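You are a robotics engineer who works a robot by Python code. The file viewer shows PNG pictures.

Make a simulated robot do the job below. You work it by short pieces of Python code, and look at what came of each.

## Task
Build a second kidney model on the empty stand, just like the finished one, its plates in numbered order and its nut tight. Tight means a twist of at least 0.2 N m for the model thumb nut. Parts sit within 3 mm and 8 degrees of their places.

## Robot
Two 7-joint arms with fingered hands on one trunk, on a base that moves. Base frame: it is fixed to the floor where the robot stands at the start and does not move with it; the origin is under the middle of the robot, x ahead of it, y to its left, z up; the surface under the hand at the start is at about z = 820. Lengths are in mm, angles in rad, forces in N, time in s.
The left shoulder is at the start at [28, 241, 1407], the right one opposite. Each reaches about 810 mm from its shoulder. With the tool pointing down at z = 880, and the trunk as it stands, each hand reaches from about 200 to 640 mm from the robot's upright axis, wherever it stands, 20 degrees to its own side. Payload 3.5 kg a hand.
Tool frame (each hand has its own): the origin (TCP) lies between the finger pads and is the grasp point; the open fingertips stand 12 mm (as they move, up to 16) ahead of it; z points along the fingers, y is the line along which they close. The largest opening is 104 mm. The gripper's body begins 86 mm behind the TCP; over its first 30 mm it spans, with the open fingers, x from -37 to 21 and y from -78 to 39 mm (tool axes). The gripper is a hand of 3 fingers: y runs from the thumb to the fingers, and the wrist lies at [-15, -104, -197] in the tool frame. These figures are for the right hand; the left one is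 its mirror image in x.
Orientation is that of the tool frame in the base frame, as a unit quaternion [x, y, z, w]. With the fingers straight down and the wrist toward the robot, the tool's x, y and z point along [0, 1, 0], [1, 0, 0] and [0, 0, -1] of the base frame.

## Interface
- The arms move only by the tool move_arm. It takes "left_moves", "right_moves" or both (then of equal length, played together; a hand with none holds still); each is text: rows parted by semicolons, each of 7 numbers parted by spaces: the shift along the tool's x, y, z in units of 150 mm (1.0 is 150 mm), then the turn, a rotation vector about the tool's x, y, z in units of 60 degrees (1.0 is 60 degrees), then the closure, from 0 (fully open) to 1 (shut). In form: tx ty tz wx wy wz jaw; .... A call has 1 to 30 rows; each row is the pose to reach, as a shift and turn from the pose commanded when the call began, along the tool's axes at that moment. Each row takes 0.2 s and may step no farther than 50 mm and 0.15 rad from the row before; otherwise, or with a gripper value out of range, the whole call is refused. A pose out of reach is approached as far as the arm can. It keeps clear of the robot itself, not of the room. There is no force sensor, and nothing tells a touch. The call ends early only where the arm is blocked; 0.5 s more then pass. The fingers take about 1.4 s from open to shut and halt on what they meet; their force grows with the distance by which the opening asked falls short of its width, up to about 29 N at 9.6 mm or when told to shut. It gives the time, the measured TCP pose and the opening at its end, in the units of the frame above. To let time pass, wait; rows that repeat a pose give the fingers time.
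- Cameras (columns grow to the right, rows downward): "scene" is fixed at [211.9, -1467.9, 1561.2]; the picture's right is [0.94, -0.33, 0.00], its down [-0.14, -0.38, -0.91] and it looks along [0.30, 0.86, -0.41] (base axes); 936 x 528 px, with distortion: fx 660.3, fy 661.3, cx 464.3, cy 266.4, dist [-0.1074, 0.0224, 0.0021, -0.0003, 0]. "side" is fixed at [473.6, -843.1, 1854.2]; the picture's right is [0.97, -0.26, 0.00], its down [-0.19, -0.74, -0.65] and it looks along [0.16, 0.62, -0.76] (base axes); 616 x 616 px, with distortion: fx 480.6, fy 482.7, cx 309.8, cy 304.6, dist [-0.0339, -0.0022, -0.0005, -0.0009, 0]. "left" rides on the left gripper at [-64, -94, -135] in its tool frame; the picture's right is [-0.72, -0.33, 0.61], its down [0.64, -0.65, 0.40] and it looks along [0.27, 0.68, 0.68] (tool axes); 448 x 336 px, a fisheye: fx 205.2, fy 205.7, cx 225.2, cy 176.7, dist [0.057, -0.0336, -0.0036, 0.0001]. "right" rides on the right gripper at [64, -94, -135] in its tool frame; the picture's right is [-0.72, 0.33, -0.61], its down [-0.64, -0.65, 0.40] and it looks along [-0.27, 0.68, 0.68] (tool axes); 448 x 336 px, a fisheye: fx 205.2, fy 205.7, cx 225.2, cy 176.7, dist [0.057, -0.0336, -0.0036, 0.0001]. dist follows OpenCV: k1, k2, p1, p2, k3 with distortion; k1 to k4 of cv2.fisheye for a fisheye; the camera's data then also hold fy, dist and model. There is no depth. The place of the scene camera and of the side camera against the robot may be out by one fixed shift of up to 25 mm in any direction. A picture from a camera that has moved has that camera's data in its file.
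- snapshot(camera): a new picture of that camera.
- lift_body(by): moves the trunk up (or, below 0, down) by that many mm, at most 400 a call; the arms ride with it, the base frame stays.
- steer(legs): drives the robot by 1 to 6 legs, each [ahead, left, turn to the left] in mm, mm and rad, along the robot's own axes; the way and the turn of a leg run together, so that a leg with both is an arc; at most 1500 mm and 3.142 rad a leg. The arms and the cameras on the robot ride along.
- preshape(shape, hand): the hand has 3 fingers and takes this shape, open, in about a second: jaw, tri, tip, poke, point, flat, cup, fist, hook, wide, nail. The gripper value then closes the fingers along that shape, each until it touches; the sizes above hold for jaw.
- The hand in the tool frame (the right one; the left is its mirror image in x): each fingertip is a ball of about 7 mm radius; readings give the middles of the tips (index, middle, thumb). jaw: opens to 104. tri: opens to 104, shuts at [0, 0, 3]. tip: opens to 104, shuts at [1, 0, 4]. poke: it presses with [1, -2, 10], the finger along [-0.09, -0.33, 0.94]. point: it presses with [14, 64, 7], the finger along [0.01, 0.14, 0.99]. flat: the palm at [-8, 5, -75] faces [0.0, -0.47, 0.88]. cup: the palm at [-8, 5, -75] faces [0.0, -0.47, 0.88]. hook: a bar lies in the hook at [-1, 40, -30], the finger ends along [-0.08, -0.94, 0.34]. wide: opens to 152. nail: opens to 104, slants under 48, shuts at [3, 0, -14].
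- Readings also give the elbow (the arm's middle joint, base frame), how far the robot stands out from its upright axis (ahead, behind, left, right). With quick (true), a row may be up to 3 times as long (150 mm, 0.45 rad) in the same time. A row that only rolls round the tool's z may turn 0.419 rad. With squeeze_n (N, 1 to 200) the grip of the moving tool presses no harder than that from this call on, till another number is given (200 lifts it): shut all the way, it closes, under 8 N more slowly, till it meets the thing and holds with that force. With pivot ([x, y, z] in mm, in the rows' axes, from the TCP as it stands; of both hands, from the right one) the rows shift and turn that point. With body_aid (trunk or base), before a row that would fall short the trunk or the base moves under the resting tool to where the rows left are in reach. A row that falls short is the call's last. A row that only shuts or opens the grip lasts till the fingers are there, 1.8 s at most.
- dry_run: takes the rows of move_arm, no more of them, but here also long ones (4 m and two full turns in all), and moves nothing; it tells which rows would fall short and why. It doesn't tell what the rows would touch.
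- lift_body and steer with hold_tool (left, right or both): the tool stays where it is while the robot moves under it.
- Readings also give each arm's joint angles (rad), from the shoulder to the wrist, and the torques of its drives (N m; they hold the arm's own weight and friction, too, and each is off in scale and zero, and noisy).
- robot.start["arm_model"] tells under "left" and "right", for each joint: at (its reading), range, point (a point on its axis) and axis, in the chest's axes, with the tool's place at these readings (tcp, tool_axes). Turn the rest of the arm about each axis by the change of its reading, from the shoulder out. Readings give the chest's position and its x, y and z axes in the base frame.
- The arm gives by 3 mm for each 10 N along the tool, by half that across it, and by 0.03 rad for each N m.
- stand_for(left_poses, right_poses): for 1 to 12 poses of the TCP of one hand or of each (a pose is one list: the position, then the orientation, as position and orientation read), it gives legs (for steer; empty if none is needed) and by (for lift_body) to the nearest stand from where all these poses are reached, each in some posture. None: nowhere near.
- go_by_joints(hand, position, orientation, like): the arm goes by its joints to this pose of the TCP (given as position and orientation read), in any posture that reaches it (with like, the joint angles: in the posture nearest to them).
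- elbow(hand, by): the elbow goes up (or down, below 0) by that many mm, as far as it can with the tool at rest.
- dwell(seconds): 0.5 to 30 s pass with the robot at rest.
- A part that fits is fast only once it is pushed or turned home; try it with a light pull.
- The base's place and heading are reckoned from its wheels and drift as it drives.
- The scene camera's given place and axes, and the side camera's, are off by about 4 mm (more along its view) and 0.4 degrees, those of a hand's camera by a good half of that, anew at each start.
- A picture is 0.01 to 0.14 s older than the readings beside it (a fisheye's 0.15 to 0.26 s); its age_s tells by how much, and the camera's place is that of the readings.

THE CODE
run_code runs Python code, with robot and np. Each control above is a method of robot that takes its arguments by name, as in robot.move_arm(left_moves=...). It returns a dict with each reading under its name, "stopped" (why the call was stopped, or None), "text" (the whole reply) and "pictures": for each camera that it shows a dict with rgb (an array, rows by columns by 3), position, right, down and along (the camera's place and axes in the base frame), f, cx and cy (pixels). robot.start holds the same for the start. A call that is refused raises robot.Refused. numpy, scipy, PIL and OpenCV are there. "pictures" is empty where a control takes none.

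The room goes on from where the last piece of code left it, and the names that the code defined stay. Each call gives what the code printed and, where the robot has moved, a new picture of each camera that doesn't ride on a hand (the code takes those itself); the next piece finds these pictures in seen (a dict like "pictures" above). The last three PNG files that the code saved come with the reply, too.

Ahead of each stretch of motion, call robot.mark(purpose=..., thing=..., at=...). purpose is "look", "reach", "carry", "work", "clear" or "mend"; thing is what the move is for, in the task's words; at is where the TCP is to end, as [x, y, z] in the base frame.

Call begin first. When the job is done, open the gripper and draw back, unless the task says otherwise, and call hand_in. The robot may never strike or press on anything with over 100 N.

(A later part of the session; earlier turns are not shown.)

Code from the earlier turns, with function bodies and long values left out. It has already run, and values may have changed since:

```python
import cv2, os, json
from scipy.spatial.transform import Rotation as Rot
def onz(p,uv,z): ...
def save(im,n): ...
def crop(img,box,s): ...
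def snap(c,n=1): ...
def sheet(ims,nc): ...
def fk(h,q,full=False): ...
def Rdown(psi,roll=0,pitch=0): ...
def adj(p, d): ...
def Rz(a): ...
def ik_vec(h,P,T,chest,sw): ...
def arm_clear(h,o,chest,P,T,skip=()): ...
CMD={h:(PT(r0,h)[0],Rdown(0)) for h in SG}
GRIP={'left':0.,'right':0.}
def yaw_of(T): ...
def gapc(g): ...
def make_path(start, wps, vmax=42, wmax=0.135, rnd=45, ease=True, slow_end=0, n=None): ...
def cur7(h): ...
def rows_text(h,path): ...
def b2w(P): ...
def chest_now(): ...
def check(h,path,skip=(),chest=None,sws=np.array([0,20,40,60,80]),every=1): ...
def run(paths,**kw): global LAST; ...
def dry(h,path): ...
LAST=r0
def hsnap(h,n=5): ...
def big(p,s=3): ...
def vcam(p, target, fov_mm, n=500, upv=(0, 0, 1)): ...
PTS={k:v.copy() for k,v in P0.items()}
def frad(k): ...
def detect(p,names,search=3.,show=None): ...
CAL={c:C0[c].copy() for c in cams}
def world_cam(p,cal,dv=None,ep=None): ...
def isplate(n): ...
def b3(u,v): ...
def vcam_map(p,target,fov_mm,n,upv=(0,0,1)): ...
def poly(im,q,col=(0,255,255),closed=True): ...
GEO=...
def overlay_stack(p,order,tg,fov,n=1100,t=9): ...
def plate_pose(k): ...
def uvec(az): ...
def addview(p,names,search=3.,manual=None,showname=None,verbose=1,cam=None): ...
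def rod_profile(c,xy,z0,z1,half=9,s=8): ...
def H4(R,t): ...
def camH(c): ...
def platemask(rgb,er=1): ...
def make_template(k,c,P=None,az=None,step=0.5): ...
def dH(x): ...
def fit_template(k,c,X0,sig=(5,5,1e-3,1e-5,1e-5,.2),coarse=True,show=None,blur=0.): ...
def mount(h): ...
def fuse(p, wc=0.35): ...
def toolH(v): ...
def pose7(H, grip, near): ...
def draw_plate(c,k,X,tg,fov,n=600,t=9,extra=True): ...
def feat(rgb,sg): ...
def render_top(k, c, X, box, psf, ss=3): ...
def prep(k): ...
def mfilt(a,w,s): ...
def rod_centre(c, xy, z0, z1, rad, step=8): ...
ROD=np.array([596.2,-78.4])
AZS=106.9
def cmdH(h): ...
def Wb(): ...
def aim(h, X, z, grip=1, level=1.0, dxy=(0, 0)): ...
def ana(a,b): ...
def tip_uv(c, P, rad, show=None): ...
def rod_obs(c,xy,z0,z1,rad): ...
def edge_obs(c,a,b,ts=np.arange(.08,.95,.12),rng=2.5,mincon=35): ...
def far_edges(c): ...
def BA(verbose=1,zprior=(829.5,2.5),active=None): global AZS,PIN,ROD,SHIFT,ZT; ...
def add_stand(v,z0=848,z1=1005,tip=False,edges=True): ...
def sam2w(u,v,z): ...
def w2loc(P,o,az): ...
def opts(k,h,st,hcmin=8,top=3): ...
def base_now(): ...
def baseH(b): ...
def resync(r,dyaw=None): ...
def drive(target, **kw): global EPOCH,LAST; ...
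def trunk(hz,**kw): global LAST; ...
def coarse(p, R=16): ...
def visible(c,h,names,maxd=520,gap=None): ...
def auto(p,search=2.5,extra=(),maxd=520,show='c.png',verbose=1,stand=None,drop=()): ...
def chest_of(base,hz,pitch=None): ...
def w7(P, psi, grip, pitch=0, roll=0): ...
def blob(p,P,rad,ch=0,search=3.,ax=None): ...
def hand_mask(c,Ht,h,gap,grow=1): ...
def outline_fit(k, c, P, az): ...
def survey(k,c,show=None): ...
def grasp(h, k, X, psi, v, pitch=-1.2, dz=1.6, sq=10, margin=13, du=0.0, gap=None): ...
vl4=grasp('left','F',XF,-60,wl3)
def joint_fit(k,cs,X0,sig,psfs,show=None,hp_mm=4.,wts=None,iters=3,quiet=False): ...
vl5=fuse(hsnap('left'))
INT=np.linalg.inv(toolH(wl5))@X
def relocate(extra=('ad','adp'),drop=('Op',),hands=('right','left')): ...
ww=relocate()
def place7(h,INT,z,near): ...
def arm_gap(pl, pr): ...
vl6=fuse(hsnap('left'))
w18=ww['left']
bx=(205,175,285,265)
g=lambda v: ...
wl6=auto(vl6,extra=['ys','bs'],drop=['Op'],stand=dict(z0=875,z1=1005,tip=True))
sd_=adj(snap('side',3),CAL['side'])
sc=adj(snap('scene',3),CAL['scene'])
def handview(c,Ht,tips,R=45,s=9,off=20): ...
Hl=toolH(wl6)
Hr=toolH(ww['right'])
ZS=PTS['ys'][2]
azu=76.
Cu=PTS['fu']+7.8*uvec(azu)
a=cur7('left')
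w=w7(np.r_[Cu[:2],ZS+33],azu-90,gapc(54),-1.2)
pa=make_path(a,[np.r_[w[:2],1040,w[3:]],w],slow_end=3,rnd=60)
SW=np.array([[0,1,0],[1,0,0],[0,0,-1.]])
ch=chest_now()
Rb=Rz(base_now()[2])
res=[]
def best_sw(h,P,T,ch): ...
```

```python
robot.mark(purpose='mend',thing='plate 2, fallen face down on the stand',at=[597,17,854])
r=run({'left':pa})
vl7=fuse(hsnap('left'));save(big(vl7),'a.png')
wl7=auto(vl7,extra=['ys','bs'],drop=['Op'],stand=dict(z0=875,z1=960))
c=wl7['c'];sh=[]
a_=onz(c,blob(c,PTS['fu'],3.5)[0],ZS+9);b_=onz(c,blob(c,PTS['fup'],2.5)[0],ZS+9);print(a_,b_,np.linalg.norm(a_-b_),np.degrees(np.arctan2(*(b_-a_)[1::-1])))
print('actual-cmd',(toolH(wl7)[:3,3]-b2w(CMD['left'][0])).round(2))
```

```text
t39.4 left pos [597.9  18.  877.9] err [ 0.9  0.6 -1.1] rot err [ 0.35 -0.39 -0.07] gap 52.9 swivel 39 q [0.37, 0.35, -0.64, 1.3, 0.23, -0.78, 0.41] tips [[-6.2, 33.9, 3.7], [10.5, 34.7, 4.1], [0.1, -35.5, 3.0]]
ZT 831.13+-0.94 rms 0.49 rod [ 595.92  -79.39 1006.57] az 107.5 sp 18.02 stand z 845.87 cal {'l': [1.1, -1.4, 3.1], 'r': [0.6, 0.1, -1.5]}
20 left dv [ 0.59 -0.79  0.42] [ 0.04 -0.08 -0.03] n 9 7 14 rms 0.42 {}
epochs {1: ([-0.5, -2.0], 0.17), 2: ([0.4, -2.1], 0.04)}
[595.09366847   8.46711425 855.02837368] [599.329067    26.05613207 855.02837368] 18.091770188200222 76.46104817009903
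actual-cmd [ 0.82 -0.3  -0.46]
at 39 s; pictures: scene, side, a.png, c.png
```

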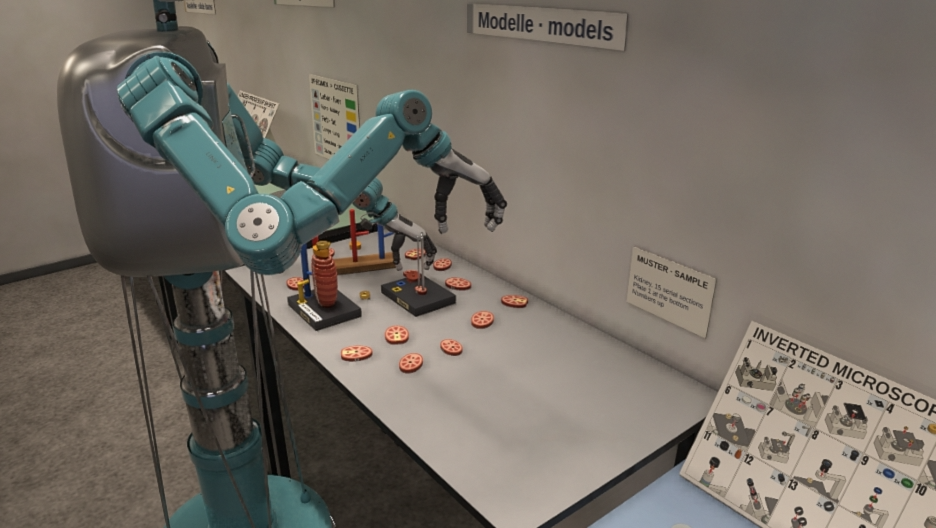

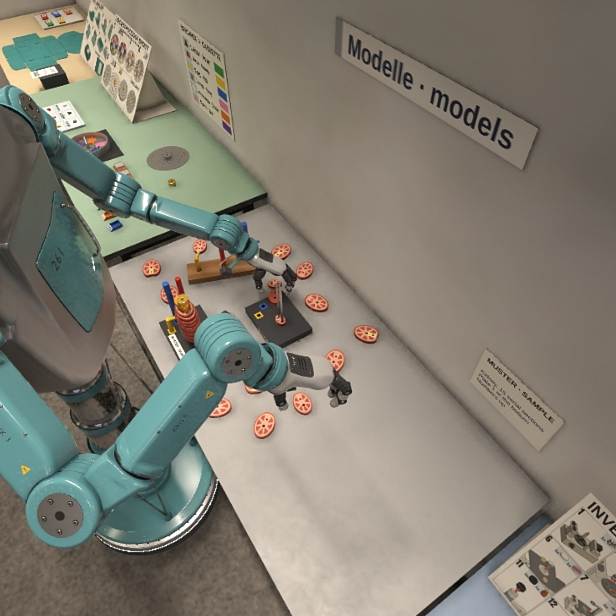

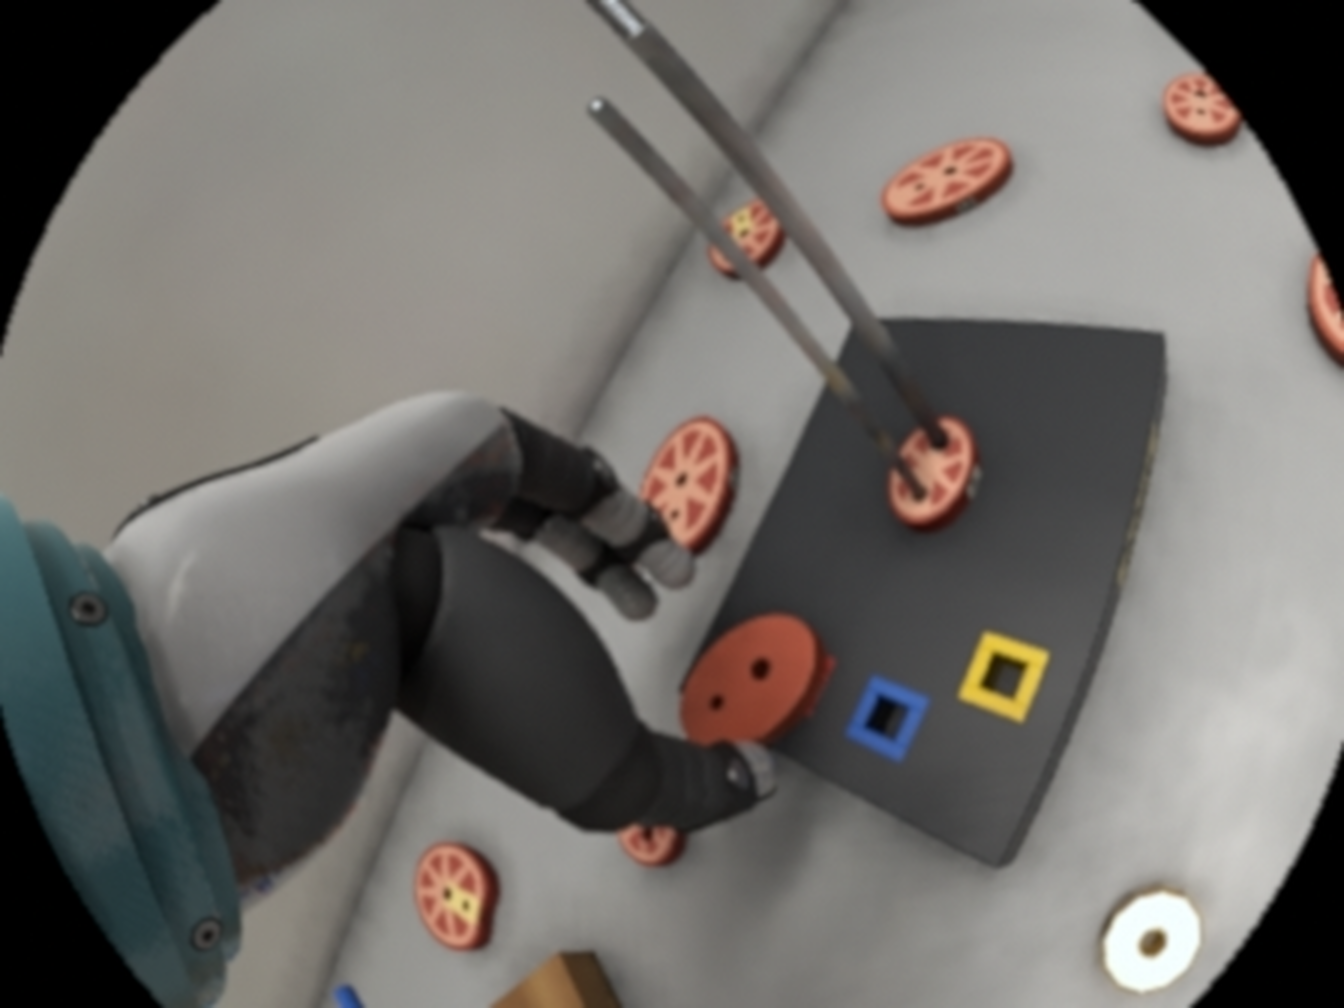

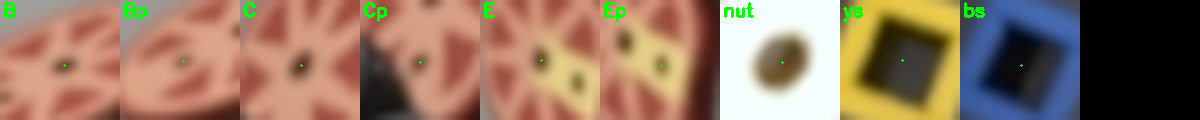

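```python
ZS=PTS['ys'][2];azu=76.5;Cu=a_+7.6*uvec(azu);T=Rdown(azu-90);P=Cu-T[:,0]*1.2;P[2]=ZS+9-1.0
err=toolH(wl7)[:3,3]-b2w(CMD['left'][0]);w=w7(P-err*[1,1,.8],azu-90,gapc(48),-1.2)
def fz(h,r,r0):
    # force on the tool from the change of the joint torques
    ch=np.array(r['chest axes']).T;P,T,pts,ax=fk(h,r[h+'_joint angles'],True);J=np.cross(ax,P-pts)/1000
    dt=np.array(r[h+'_joint torques'])-r0[h+'_joint torques'];wt=1/np.array([.7,.6,.4,.4,.15,.2,.06])
    return (-ch@np.linalg.lstsq(J*wt[:,None],dt*wt,rcond=None)[0]).round(1)
rb=LAST;r=run({'left':make_path(cur7('left'),[w],slow_end=3,n=3)});print(r['left_joint torques'],rb['left_joint torques'],'force',fz('left',r,rb))
vl8=fuse(hsnap('left'),.1);wl8=auto(vl8,extra=['ys','bs'],drop=['Op','Cp'],stand=dict(z0=875,z1=950))
print('actual-cmd',(toolH(wl8)[:3,3]-b2w(CMD['left'][0])).round(2),toolH(wl8)[:3,3])
save(sheet([vcam(wl8['c'],Cu,90,700),vcam(adj(snap('scene',3),CAL['scene']),Cu,110,700)],2),'a.png')
```

```text
t40.5 left pos [598.2  16.  856.5] err [ 2.9 -0.7  2.3] rot err [-0.02 -0.67 -0.11] gap 48.6 swivel 38 q [0.38, 0.31, -0.64, 1.19, 0.2, -0.7, 0.42] tips [[-5.7, 30.8, 4.1], [10.5, 30.8, 4.3], [-0.5, -33.7, 3.1]]
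[4.32, 1.58, 1.24, 4.75, -0.03, 0.0, -0.11] [6.51, 1.44, 2.46, 7.74, -0.2, 0.92, 0.01] force [-0.9 -0.   8.4]
ZT 831.07+-0.94 rms 0.49 rod [ 595.97  -79.39 1006.43] az 107.6 sp 18.03 stand z 845.75 cal {'l': [1.2, -1.6, 3.1], 'r': [0.6, 0.2, -1.5]}
21 left dv [ 0.17 -0.55  0.56] [ 0.   -0.04  0.03] n 6 9 12 rms 0.36 {}
epochs {1: ([-0.5, -2.0], 0.18), 2: ([0.5, -2.4], 0.04)}
actual-cmd [ 2.48 -1.9   2.82] [598.27284917  12.89703565 857.06237347]
at 40 s; pictures: scene, side, c.png, a.png
```

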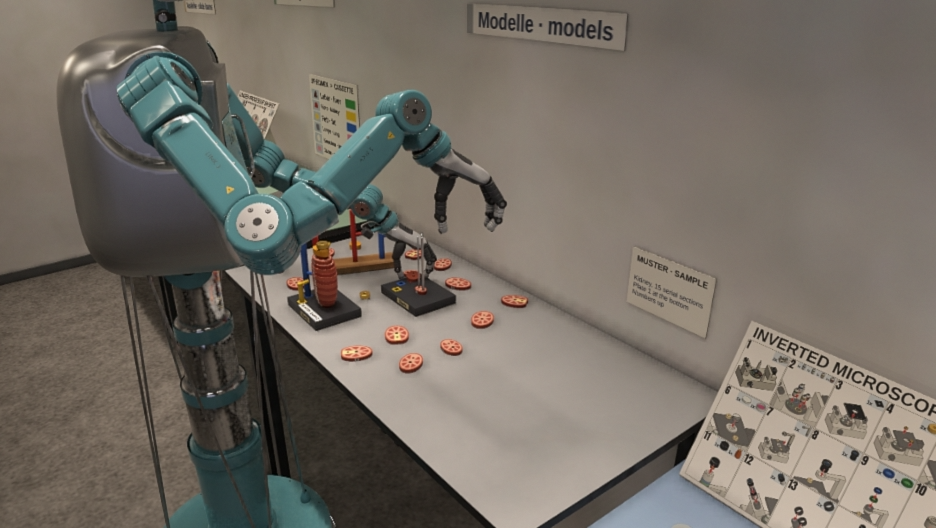

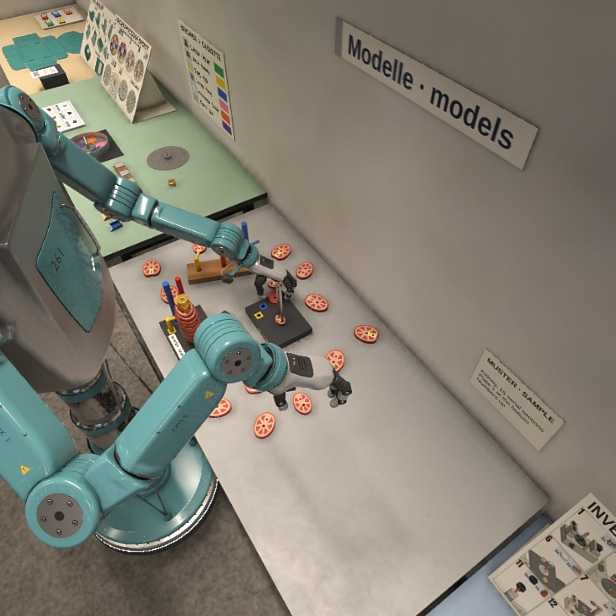

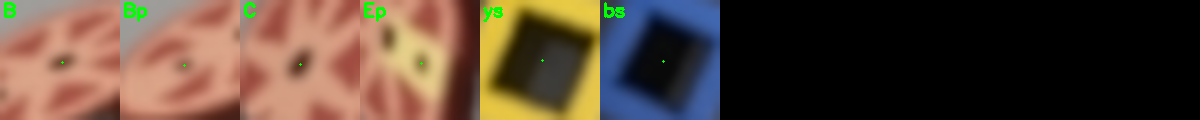

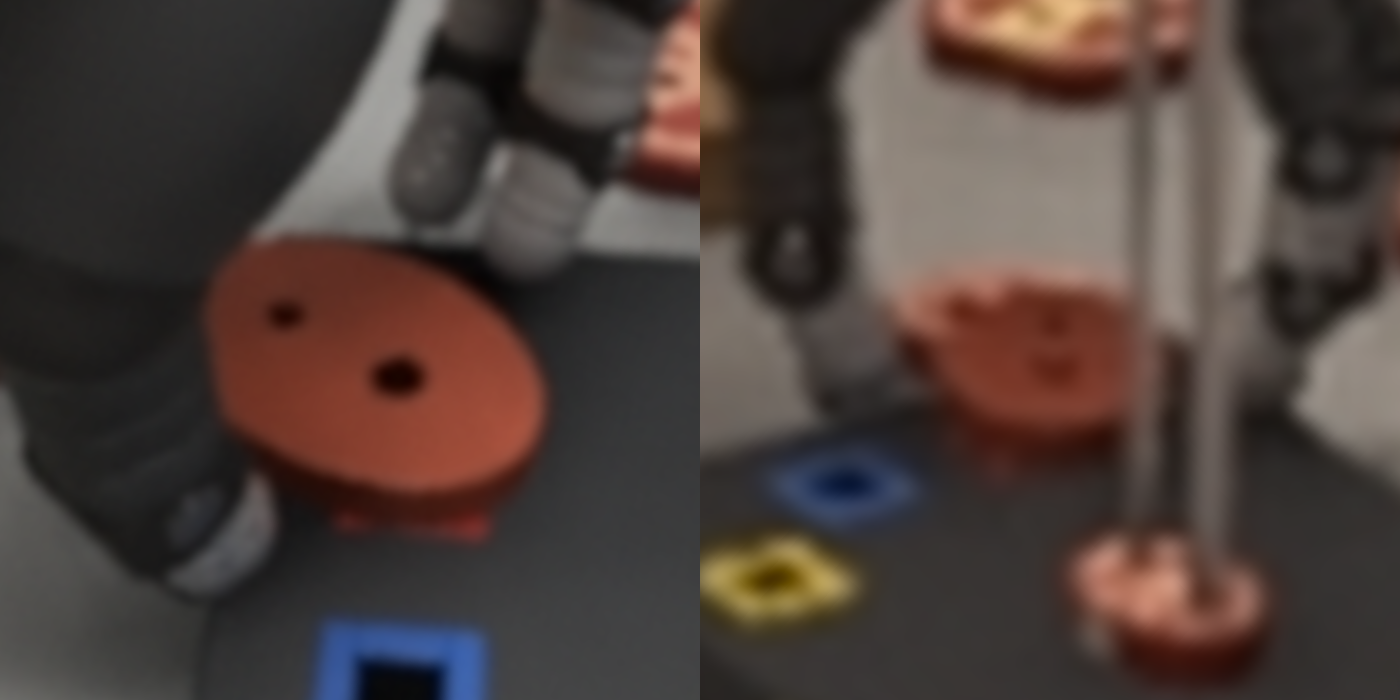

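```python
w=cur7('left');w[2]+=1.2;w[6]=1
r=run({'left':w[None]},squeeze_n=6);print('force',fz('left',r,rb))
def tipgap(h,r=None):
    t=np.array((r or LAST)[h+'_fingertips']);return round(t[:2,1].mean()-t[2,1]-14,1)
print(tipgap('left'))
vl9=fuse(hsnap('left'),.1);wl9=auto(vl9,extra=['ys','bs'],drop=['Op','Cp'],stand=dict(z0=875,z1=950))
print('actual-cmd',(toolH(wl9)[:3,3]-b2w(CMD['left'][0])).round(2),toolH(wl9)[:3,3])
save(sheet([vcam(wl9['c'],Cu,90,700),vcam(adj(snap('scene',3),CAL['scene']),Cu,110,700)],2),'a.png')
```

```text
t41.1 left pos [597.4  15.3 857.4] err [ 2.1 -1.4  2. ] rot err [ 0.02 -0.35 -0.11] gap 40.7 swivel 38 q [0.38, 0.32, -0.64, 1.19, 0.21, -0.7, 0.41] tips [[-5.6, 24.8, 4.0], [11.2, 25.1, 4.8], [0.7, -31.3, 3.7]]
force [-4.5  0.3  9.3]
42.2
ZT 831.12+-0.93 rms 0.49 rod [ 595.97  -79.34 1006.44] az 107.7 sp 18.02 stand z 845.77 cal {'l': [1.1, -1.6, 3.1], 'r': [0.6, 0.1, -1.5]}
22 left dv [ 0.19 -0.01 -0.31] [-0.01  0.03  0.04] n 6 7 12 rms 0.51 {}
epochs {1: ([-0.5, -2.0], 0.18), 2: ([0.5, -2.5], 0.05)}
actual-cmd [ 1.7  -1.82  1.71] [597.49424346  12.98006081 857.15486262]
at 41 s; pictures: scene, side, c.png, a.png
```

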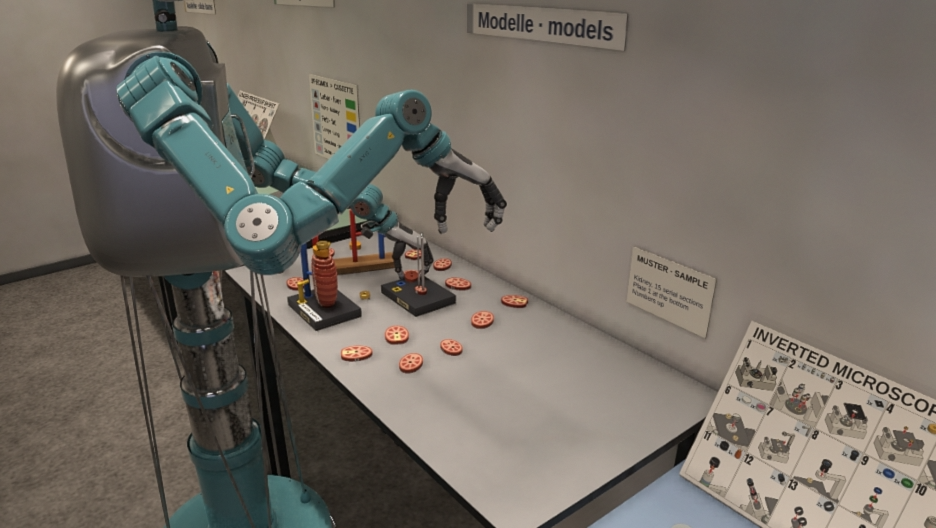

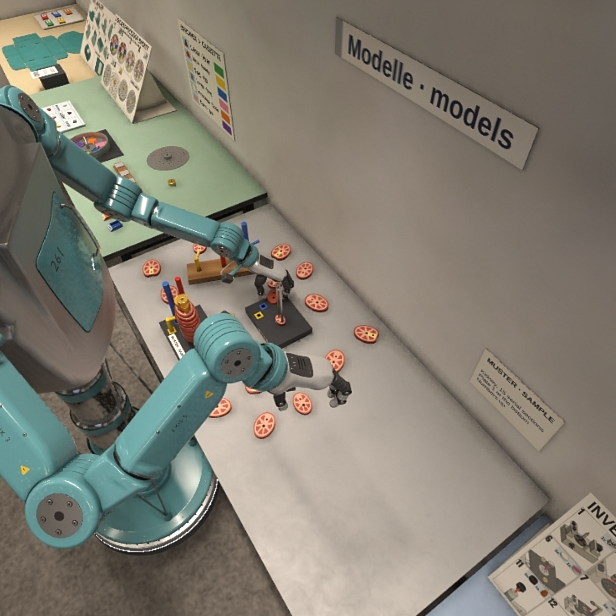

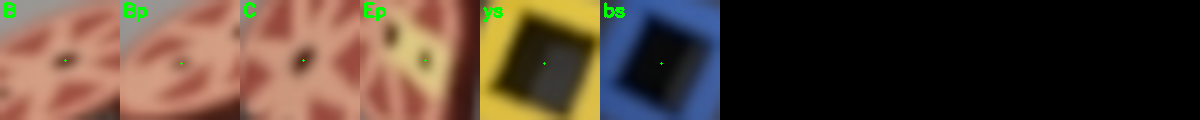

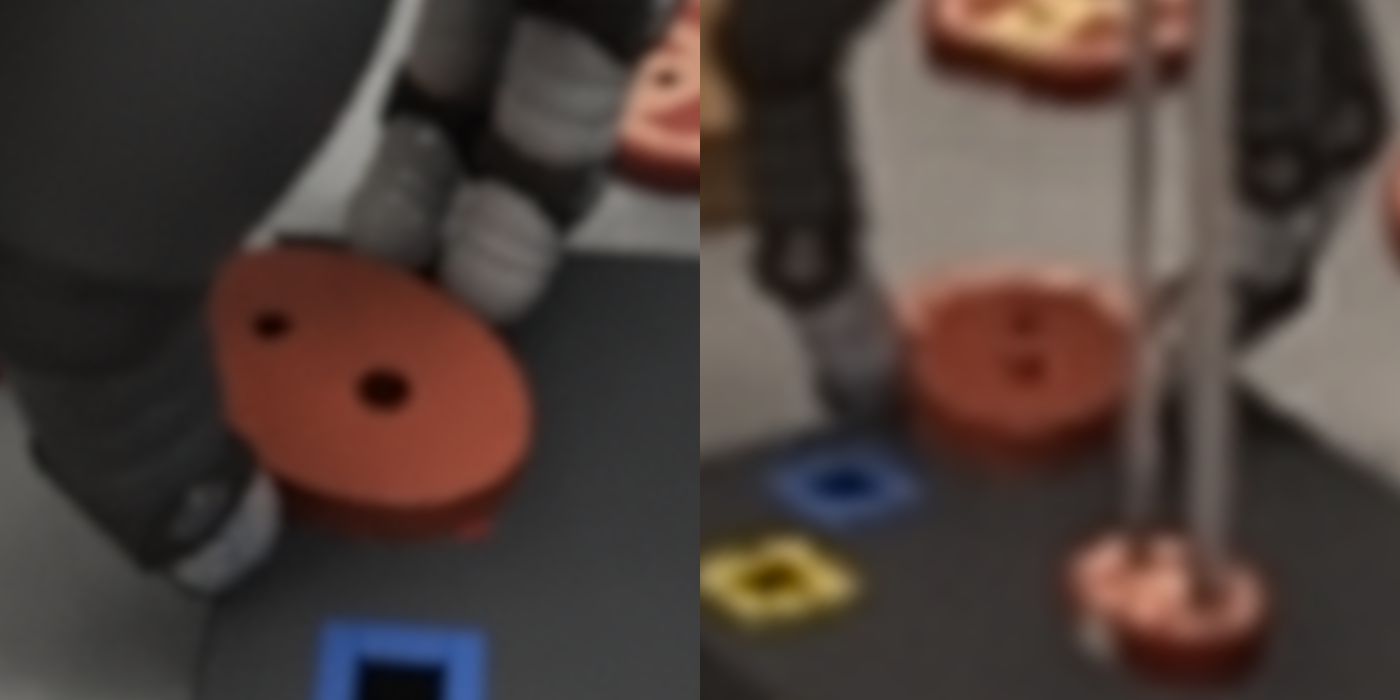

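```python
w=cur7('left');w[2]+=1.8
r=run({'left':np.array([w,w,w,w])});print('force',fz('left',r,rb),tipgap('left'))
vl10=fuse(hsnap('left'),.2);wl10=auto(vl10,extra=['ys','bs'],drop=['Op','Cp'],stand=dict(z0=875,z1=950))
print('actual-cmd',(toolH(wl10)[:3,3]-b2w(CMD['left'][0])).round(2),toolH(wl10)[:3,3])
save(sheet([vcam(wl10['c'],Cu,90,700),vcam(adj(snap('scene',3),CAL['scene']),Cu,110,700)],2),'a.png')
```

```text
t42.4 left pos [596.   16.3 857.3] err [ 0.7 -0.4  0.1] rot err [ 0.16 -0.53  0.05] gap 27.6 swivel 38 q [0.37, 0.32, -0.64, 1.21, 0.2, -0.7, 0.42] tips [[-5.9, 17.2, 3.6], [11.3, 18.1, 4.4], [0.4, -29.3, 3.6]]
force [-2.1  0.5  4.7] 33.0
ZT 831.11+-0.93 rms 0.48 rod [ 596.01  -79.33 1006.41] az 107.7 sp 18.03 stand z 845.74 cal {'l': [1.1, -1.6, 3.2], 'r': [0.6, 0.1, -1.4]}
23 left dv [ 0.41 -0.74  0.25] [-0.07 -0.02 -0.03] n 6 6 11 rms 0.22 {}
epochs {1: ([-0.5, -2.0], 0.18), 2: ([0.5, -2.5], 0.05)}
actual-cmd [ 0.47 -1.2   0.14] [596.32989311  13.4739368  857.38312104]
at 42 s; pictures: scene, side, c.png, a.png
```

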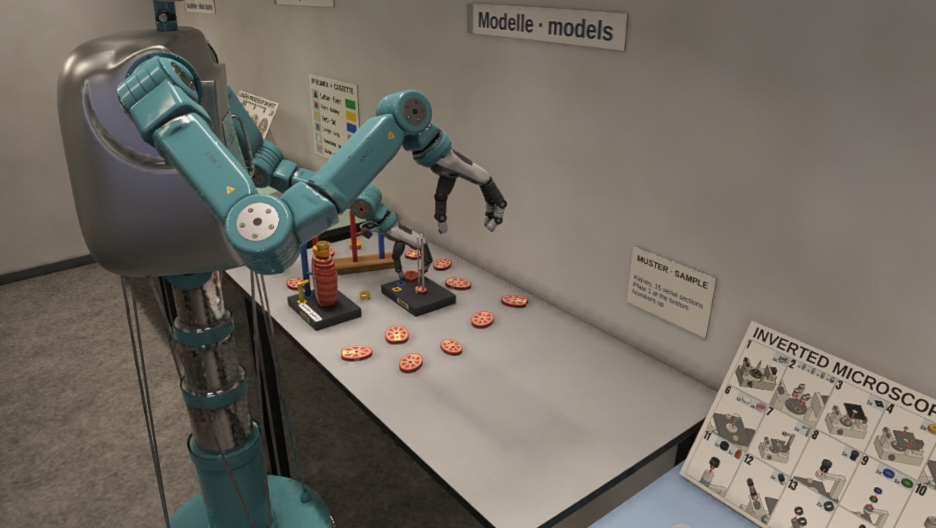

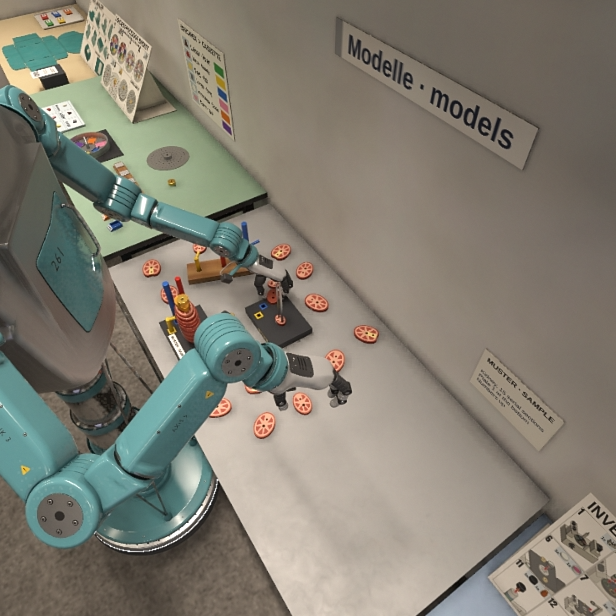

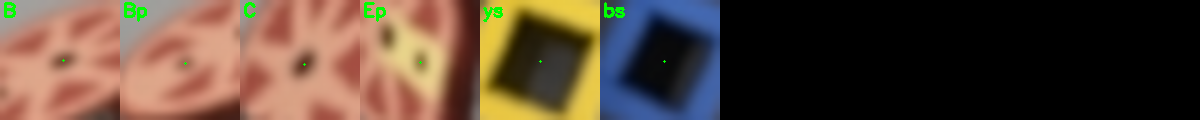

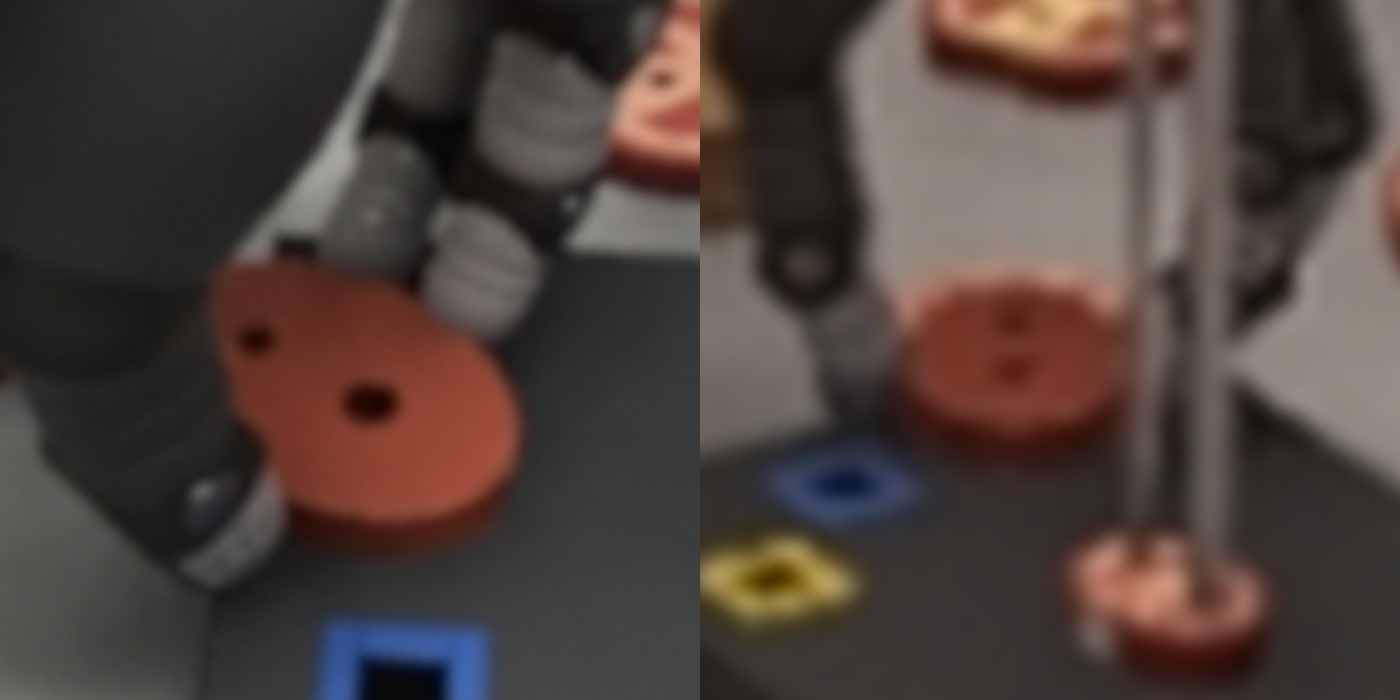

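```python
a=cur7('left');r=run({'left':np.array([a+[0,0,d,0,0,0,0] for d in(3,9,17,23,25)])});print('force',fz('left',r,rb),tipgap('left'))
vl11=fuse(hsnap('left'));wl11=auto(vl11,extra=['ys','bs'],drop=['Op','Cp'],stand=dict(z0=875,z1=960))
def holes_on(c,Pg,azg,z):
    a_=onz(c,blob(c,np.r_[Pg[:2],z],3.5,search=7)[0],z);b_=onz(c,blob(c,a_+18*uvec(azg),2.5,search=4)[0],z);az=np.degrees(np.arctan2(*(b_-a_)[1::-1]))
    print('holes',a_.round(2),'sp %.2f az %.1f'%(np.linalg.norm(a_-b_),az));return H4(Rz(np.radians(az)),a_)
Xu=holes_on(wl10['c'],PTS['fu']+[-5,1,0],76,ZS+9);INTu=np.linalg.inv(toolH(wl10))@Xu;print(INTu[:3,3].round(2))
Xp=toolH(wl11)@INTu;Xu2=holes_on(wl11['c'],Xp[:3,3],76,Xp[2,3]);print((np.linalg.inv(toolH(wl11))@Xu2)[:3,3].round(2))
sc=adj(snap('scene',3),CAL['scene']);sd_=adj(snap('side',3),CAL['side'])
save(sheet([draw_plate(wl11['c'],'F',Xu2,Xu2[:3,3],90,700,extra=False),draw_plate(sc,'F',Xu2,Xu2[:3,3],110,700,extra=False),draw_plate(sd_,'F',Xu2,Xu2[:3,3],110,700,extra=False),handview(sc,toolH(wl11),LAST['left_fingertips'],50,7,0)],2),'a.png')
```

```text
t43.7 left pos [597.3  17.3 881.7] err [ 2.   0.6 -0.5] rot err [ 0.21 -0.78 -0.11] gap 27.2 swivel 38 q [0.36, 0.35, -0.62, 1.32, 0.22, -0.79, 0.42] tips [[-5.9, 17.2, 3.6], [11.3, 18.1, 4.4], [-0.2, -28.0, 2.7]]
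force [ 2.3 -0.8 -2.6] 31.6
ZT 831.19+-0.93 rms 0.49 rod [ 596.02  -79.29 1006.47] az 107.8 sp 18.02 stand z 845.82 cal {'l': [1.2, -1.6, 3.2], 'r': [0.7, 0.0, -1.5]}
24 left dv [-0.13 -0.41 -0.73] [-0.03 -0.08  0.  ] n 9 8 14 rms 0.47 {}
epochs {1: ([-0.5, -2.0], 0.18), 2: ([0.5, -2.5], 0.04)}
holes [589.86  10.25 854.87] sp 17.97 az 76.0
[-4.69 -5.61  2.46]
holes [590.15  11.22 878.48] sp 18.08 az 75.7
[-4.78 -5.62  2.46]
at 44 s; pictures: scene, side, c.png, a.png
```

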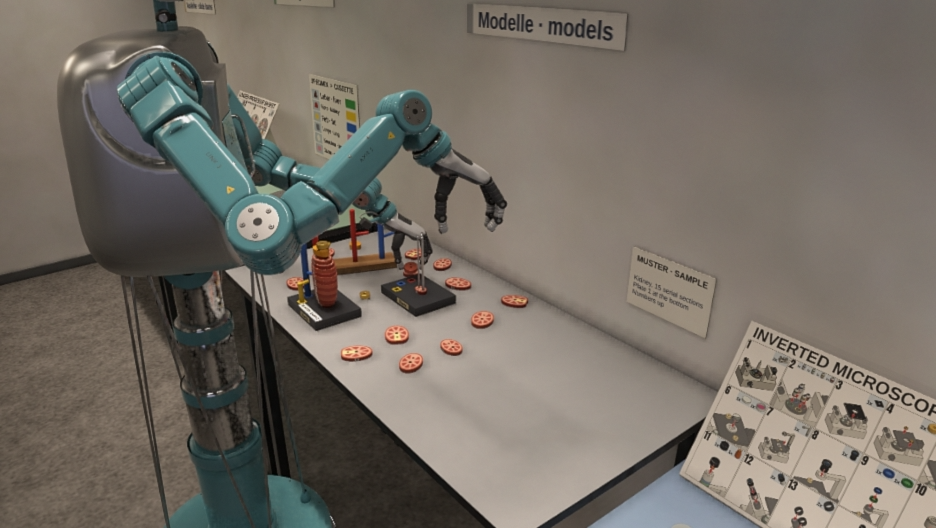

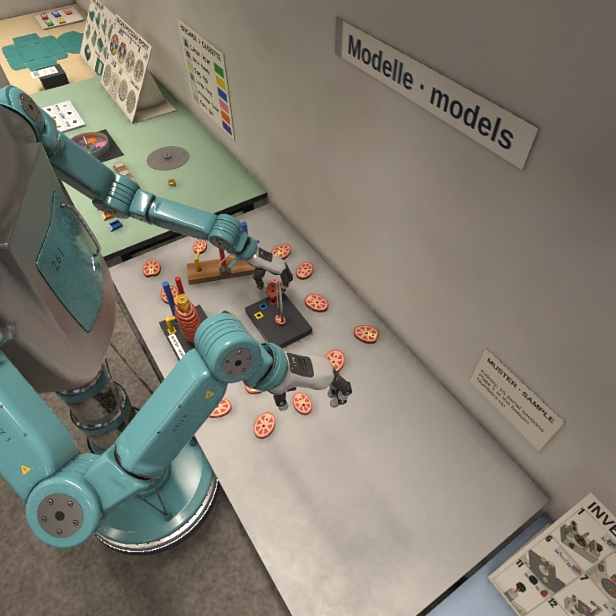

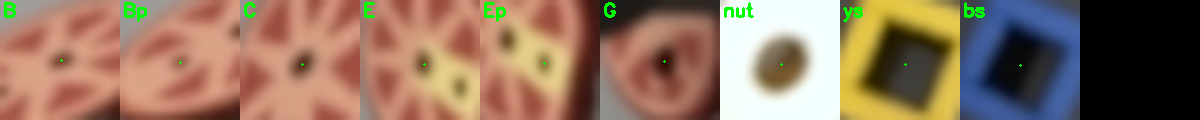

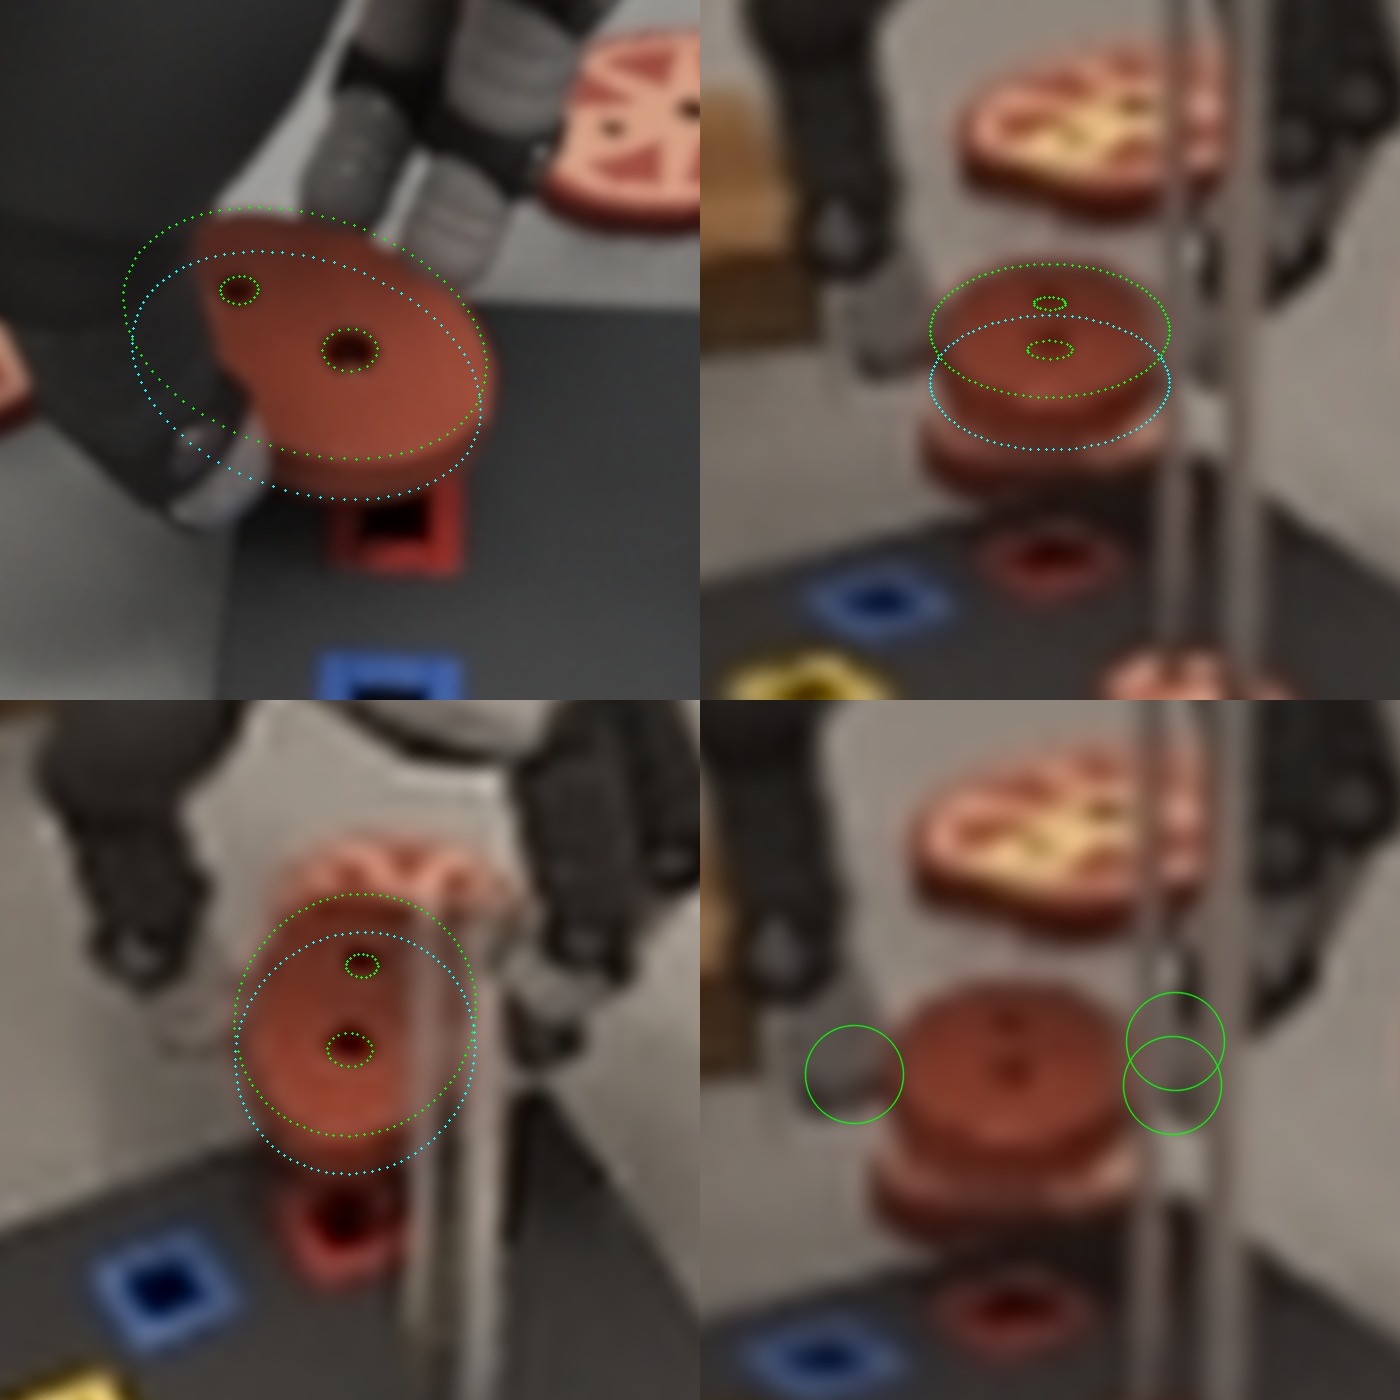

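```python
def slerpH(A,B,t):
    rv=Rot.from_matrix(A[:3,:3].T@B[:3,:3]).as_rotvec();return H4(A[:3,:3]@Rot.from_rotvec(rv*t).as_matrix(),A[:3,3]*(1-t)+B[:3,3]*t)
def pathH(Hs,gs,vmax=42,wmax=.135,rnd=45,slow_end=0,n=None):
    def ln(A,B): return max(np.linalg.norm(A[:3,3]-B[:3,3])/vmax,Rot.from_matrix(A[:3,:3].T@B[:3,:3]).magnitude()/wmax,1e-6)
    pts=[(Hs[0],gs[0])]
    for i in range(1,len(Hs)-1):
        a,b,c=Hs[i-1:i+2];f1=min(.5,rnd/vmax/ln(a,b));f2=min(.5,rnd/vmax/ln(b,c));p=slerpH(b,a,f1);q=slerpH(b,c,f2);gp=gs[i]+(gs[i-1]-gs[i])*f1;gq=gs[i]+(gs[i+1]-gs[i])*f2
        for t in np.linspace(0,1,12): pts.append((slerpH(slerpH(p,b,t),slerpH(b,q,t),t),gp+(gq-gp)*t))
    pts.append((Hs[-1],gs[-1]));s=np.r_[0,np.cumsum([ln(pts[i][0],pts[i+1][0]) for i in range(len(pts)-1)])];L=s[-1]
    def prof(N):
        v=np.ones(N)
        for i,f in enumerate([.4,.75]):
            if i<N: v[i]=min(v[i],f)
        for i,f in enumerate([.3,.65] if not slow_end else np.linspace(.12,.85,slow_end)):
            if i<N: v[N-1-i]=min(v[N-1-i],f)
        return v
    N=1
    while prof(N).sum()<L: N+=1
    v=prof(max(N,n or 0));out=[]
    for u in np.cumsum(v)/v.sum()*L:
        i=min(np.searchsorted(s,u-1e-9),len(s)-1);t=np.clip((u-s[i-1])/(s[i]-s[i-1]),0,1);H=slerpH(pts[i-1][0],pts[i][0],t)
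        out.append(pose7(H,pts[i-1][1]+(pts[i][1]-pts[i-1][1])*t,out[-1][3] if out else yaw_of(Hs[0][:3,:3])))
    return np.array(out)
def H7(w): return H4(Rdown(*w[3:6]),w[:3])
ql0=np.array(LAST['left_joint angles']);qr0=np.array(LAST['right_joint angles']);res=[];ch=chest_now()
def sol(h,H,q0):
    sw=np.arange(20,61,10);o=ik_vec(h,H[None,:3,3],H[None,:3,:3],ch,np.radians(sw));cl,ct=arm_clear(h,o,ch,H[None,:3,3],H[None,:3,:3])
    ok=(o['mar'][0]>.35)&(cl[0]>40)&(ct[0]>60)&(o['q'][0,:,5]<-.6)&(o['d'][0]<545)
    return (np.linalg.norm(o['q'][0,ok]-q0,axis=1).min()+.3*(5-ok.sum()),o['q'][0,2].round(1).tolist()) if ok.any() else None
for fx in(400,450,500):
  for fy in(-60,0,60):
    for z in(1100,1150,1200):
      for tilt in(-15,0,15,30):
        for yw in(-20,0,20):
          for spin in(15,30,45,60):
            P=np.r_[base_now()[:2],0]+Rb@[fx,fy,z]
            Tl=Rb@Rz(np.radians(yw))@Rot.from_euler('x',tilt,degrees=True).as_matrix()@np.array([[0,0,-1.],[1,0,0],[0,-1,0]]).T@Rz(np.radians(spin))
            a=sol('left',H4(Tl,P),ql0)
            if not a: continue
            b=sol('right',H4(Tl@SW,P),qr0)
            if b: res.append((round(float(a[0]*1.3+b[0]),2),fx,fy,z,tilt,yw,spin,a[1],b[1]))
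for x in sorted(res)[:8]: print(x)
```

```text
(2.91, 450, 0, 1200, 30, 20, 30, [0.3, 0.5, -0.7, 2.1, 0.1, -0.6, 1.3], [0.6, 0.4, -0.6, 1.3, 2.1, -1.1, 1.2])
(3.13, 400, -60, 1200, 30, 0, 15, [0.5, 0.4, -0.8, 2.2, 0.5, -0.7, 1.3], [0.2, 0.5, -0.4, 1.8, 1.9, -1.0, 1.7])
(3.31, 450, -60, 1200, 30, 0, 15, [0.5, 0.4, -0.8, 2.0, 0.6, -0.7, 1.1], [0.4, 0.5, -0.4, 1.6, 1.9, -1.0, 1.6])
(3.39, 500, -60, 1200, 30, 20, 30, [0.6, 0.3, -0.9, 1.9, 0.0, -0.6, 1.4], [0.8, 0.4, -0.6, 1.0, 2.1, -1.4, 1.1])
(3.54, 450, -60, 1200, 30, 20, 30, [0.5, 0.4, -0.9, 2.1, -0.1, -0.7, 1.5], [0.6, 0.4, -0.5, 1.3, 2.1, -1.3, 1.2])
(3.59, 500, -60, 1200, 30, 0, 15, [0.6, 0.3, -0.8, 1.8, 0.8, -0.6, 1.0], [0.6, 0.4, -0.5, 1.4, 2.0, -1.1, 1.5])
(3.69, 500, 60, 1200, 30, 0, 15, [0.5, 0.5, -0.5, 1.8, 1.2, -0.7, 0.6], [0.7, 0.3, -0.8, 1.3, 1.9, -0.8, 1.6])
(3.8, 500, 0, 1200, 30, 0, 15, [0.6, 0.4, -0.6, 1.8, 1.0, -0.7, 0.8], [0.6, 0.4, -0.6, 1.4, 2.0, -0.9, 1.6])
at 44 s; pictures: none, as the robot has not moved
```

```python
Tl=Rb@Rz(np.radians(20))@Rot.from_euler('x',30,degrees=True).as_matrix()@np.array([[0,0,-1.],[1,0,0],[0,-1,0]]).T@Rz(np.radians(30))
HL=H4(Tl,np.r_[base_now()[:2],0]+Rb@[460,0,1160])
INTu=np.linalg.inv(toolH(wl11))@Xu2
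# frame of the face-up plate: origin on the patterned face
FLIP=H4(np.diag([1,-1,-1.]),[0,0,-9]);GEO['F']=(51.6,37.8,7.1,0)
# wanted pose of the plate in the right hand: pin end toward the fingers, rim 3 mm deeper than off a table
WANT=H4(np.array([[0,1,0],[1,0,0],[0,0,-1.]]),[-1.2,-7.1,-1.0])
HR=HL@INTu@FLIP@np.linalg.inv(WANT);HRpre=HR@H4(np.eye(3),[0,0,-40])
A=cmdH('left');A1=A.copy();A1[2,3]=1040
pl=pathH([A,A1,HL],[1,1,1],vmax=35,wmax=.11);pr=pathH([cmdH('right'),HRpre],[GRIP['right'],gapc(72)])
check('left',pl,every=2);check('right',pr,every=2);print(len(pl),len(pr),arm_gap(pl[-1],pr[-1]))
print(robot.dry_run(left_moves=rows_text('left',pl))['text']);print(robot.dry_run(right_moves=rows_text('right',pr))['text'])
```

```text
0 [595, 17, 896, -14] d484 hand 39 stand mar [0.39, 0.6, 0.78, 0.93, 1.01] arm [74, 88, 103, 103, 106] torso 189
2 [595, 17, 954, -14] d449 hand 56 pin mar [0.39, 0.62, 0.84, 0.93, 0.93] arm [100, 120, 140, 142, 149] torso 203
4 [595, 14, 1021, -14] d413 hand 60 pin mar [0.39, 0.64, 0.75, 0.75, 0.75] arm [108, 148, 176, 187, 201] torso 210
6 [585, -18, 1063, -14] d385 hand 66 rod mar [0.39, 0.62, 0.62, 0.62, 0.62] arm [110, 155, 193, 207, 224] torso 202
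8 [574, -55, 1088, -16] d368 hand 73 rod mar [0.39, 0.54, 0.54, 0.54, 0.54] arm [117, 156, 192, 210, 225] torso 184
10 [563, -91, 1112, -19] d357 hand 94 rod mar [0.39, 0.49, 0.49, 0.49, 0.49] arm [123, 155, 183, 201, 216] torso 164
12 [552, -128, 1136, -25] d353 hand 127 rod mar [0.39, 0.47, 0.47, 0.47, 0.47] arm [125, 147, 170, 184, 198] torso 145
14 [543, -158, 1156, -31] d355 hand 155 snut mar [0.39, 0.49, 0.49, 0.49, 0.49] arm [120, 137, 154, 167, 181] torso 130
15 [541, -163, 1160, -33] d356 hand 150 snut mar [0.39, 0.49, 0.49, 0.49, 0.49] arm [120, 134, 151, 163, 177] torso 127
0 [561, -490, 1175, -4] d390 hand 339 wall mar [0.13, 0.22, 0.38, 0.59, 0.64] arm [275, 301, 351, 414, 477] torso 272
2 [559, -460, 1171, -8] d412 hand 330 wall mar [0.04, 0.16, 0.34, 0.57, 0.75] arm [283, 306, 352, 412, 477] torso 276
4 [558, -426, 1165, -14] d438 hand 320 wall mar [-0.02, 0.13, 0.33, 0.57, 0.83] arm [290, 310, 352, 407, 468] torso 270
6 [557, -392, 1160, -23] d461 hand 312 wall mar [-0.03, 0.14, 0.35, 0.59, 0.84] arm [293, 311, 349, 399, 449] torso 262
8 [555, -357, 1155, -34] d482 hand 291 rod mar [-0.0, 0.18, 0.4, 0.63, 0.85] arm [292, 308, 342, 387, 425] torso 253
10 [554, -323, 1149, -48] d499 hand 253 rod mar [0.05, 0.24, 0.45, 0.67, 0.78] arm [287, 302, 331, 371, 389] torso 242
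12 [552, -289, 1144, -63] d513 hand 216 rod mar [0.13, 0.32, 0.52, 0.71, 0.57] arm [280, 292, 318, 339, 348] torso 228
14 [551, -255, 1139, -77] d525 hand 179 rod mar [0.22, 0.41, 0.59, 0.7, 0.35] arm [270, 282, 289, 296, 303] torso 211
16 [550, -220, 1133, -88] d535 hand 145 rod mar [0.33, 0.5, 0.67, 0.48, 0.11] arm [241, 242, 246, 251, 257] torso 189
18 [549, -204, 1131, -92] d540 hand 130 rod mar [0.38, 0.55, 0.7, 0.36, -0.01] arm [221, 222, 226, 230, 236] torso 177
16 19 51.830296909453764
every row is in reach
left fingertips at the last pose, as now bent (base frame): [[555.0, -170.0, 1169.0], [561.0, -161.0, 1156.0], [515.0, -166.0, 1145.0]]
every row is in reach
right fingertips at the last pose, as now bent (base frame): [[568.0, -177.0, 1107.0], [553.0, -177.0, 1100.0], [533.0, -223.0, 1164.0]]
at 44 s; pictures: scene, side
```

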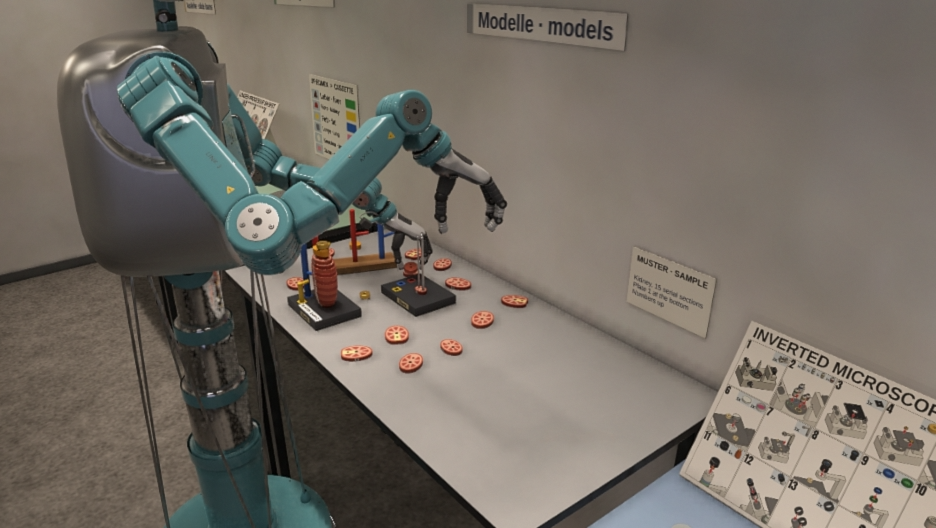

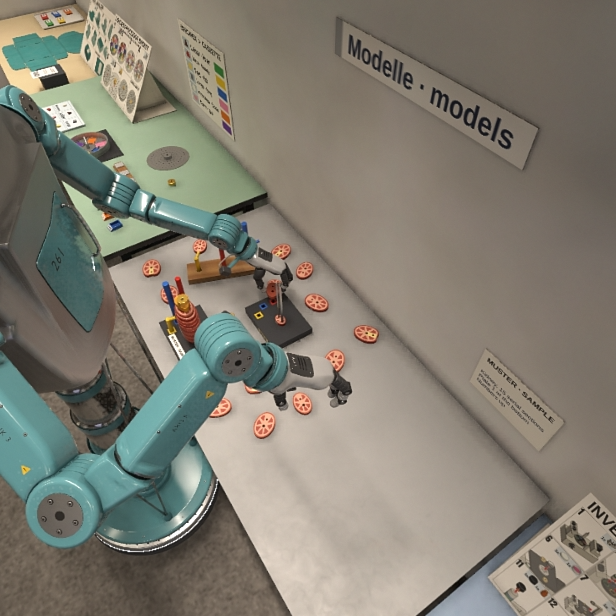

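```python
robot.mark(purpose='mend',thing='plate 2, passed to the other hand to turn it face up',at=[541,-163,1160])
r=run({'left':pl,'right':pr});print(tipgap('left'))
vl12=fuse(hsnap('left'));vr12=fuse(hsnap('right'));save(np.hstack([big(vl12,2),big(vr12,2)]),'a.png')
```

```text
t48.0 left pos [ 538.3 -163.8 1158.4] err [-3.  -0.6 -1.6] rot err [-0.13 -0.31  0.09] gap 29.0 swivel 16 q [0.1, 0.22, -0.44, 2.03, 0.48, -0.57, 0.64] tips [[-5.0, 18.4, 4.7], [11.3, 18.1, 4.4], [-0.2, -28.0, 2.7]]
t48.0 right pos [ 547.9 -202.6 1131. ] err [-1.1  1.4  0.3] rot err [ 0.16 -0.28  0.01] gap 73.4 swivel 12 q [0.53, 0.12, -0.16, 0.98, 1.72, -1.52, 1.03] tips [[6.3, 41.7, 4.2], [-10.8, 43.3, 4.3], [-0.3, -42.7, 2.6]]
32.2
at 48 s; pictures: scene, side, a.png
```

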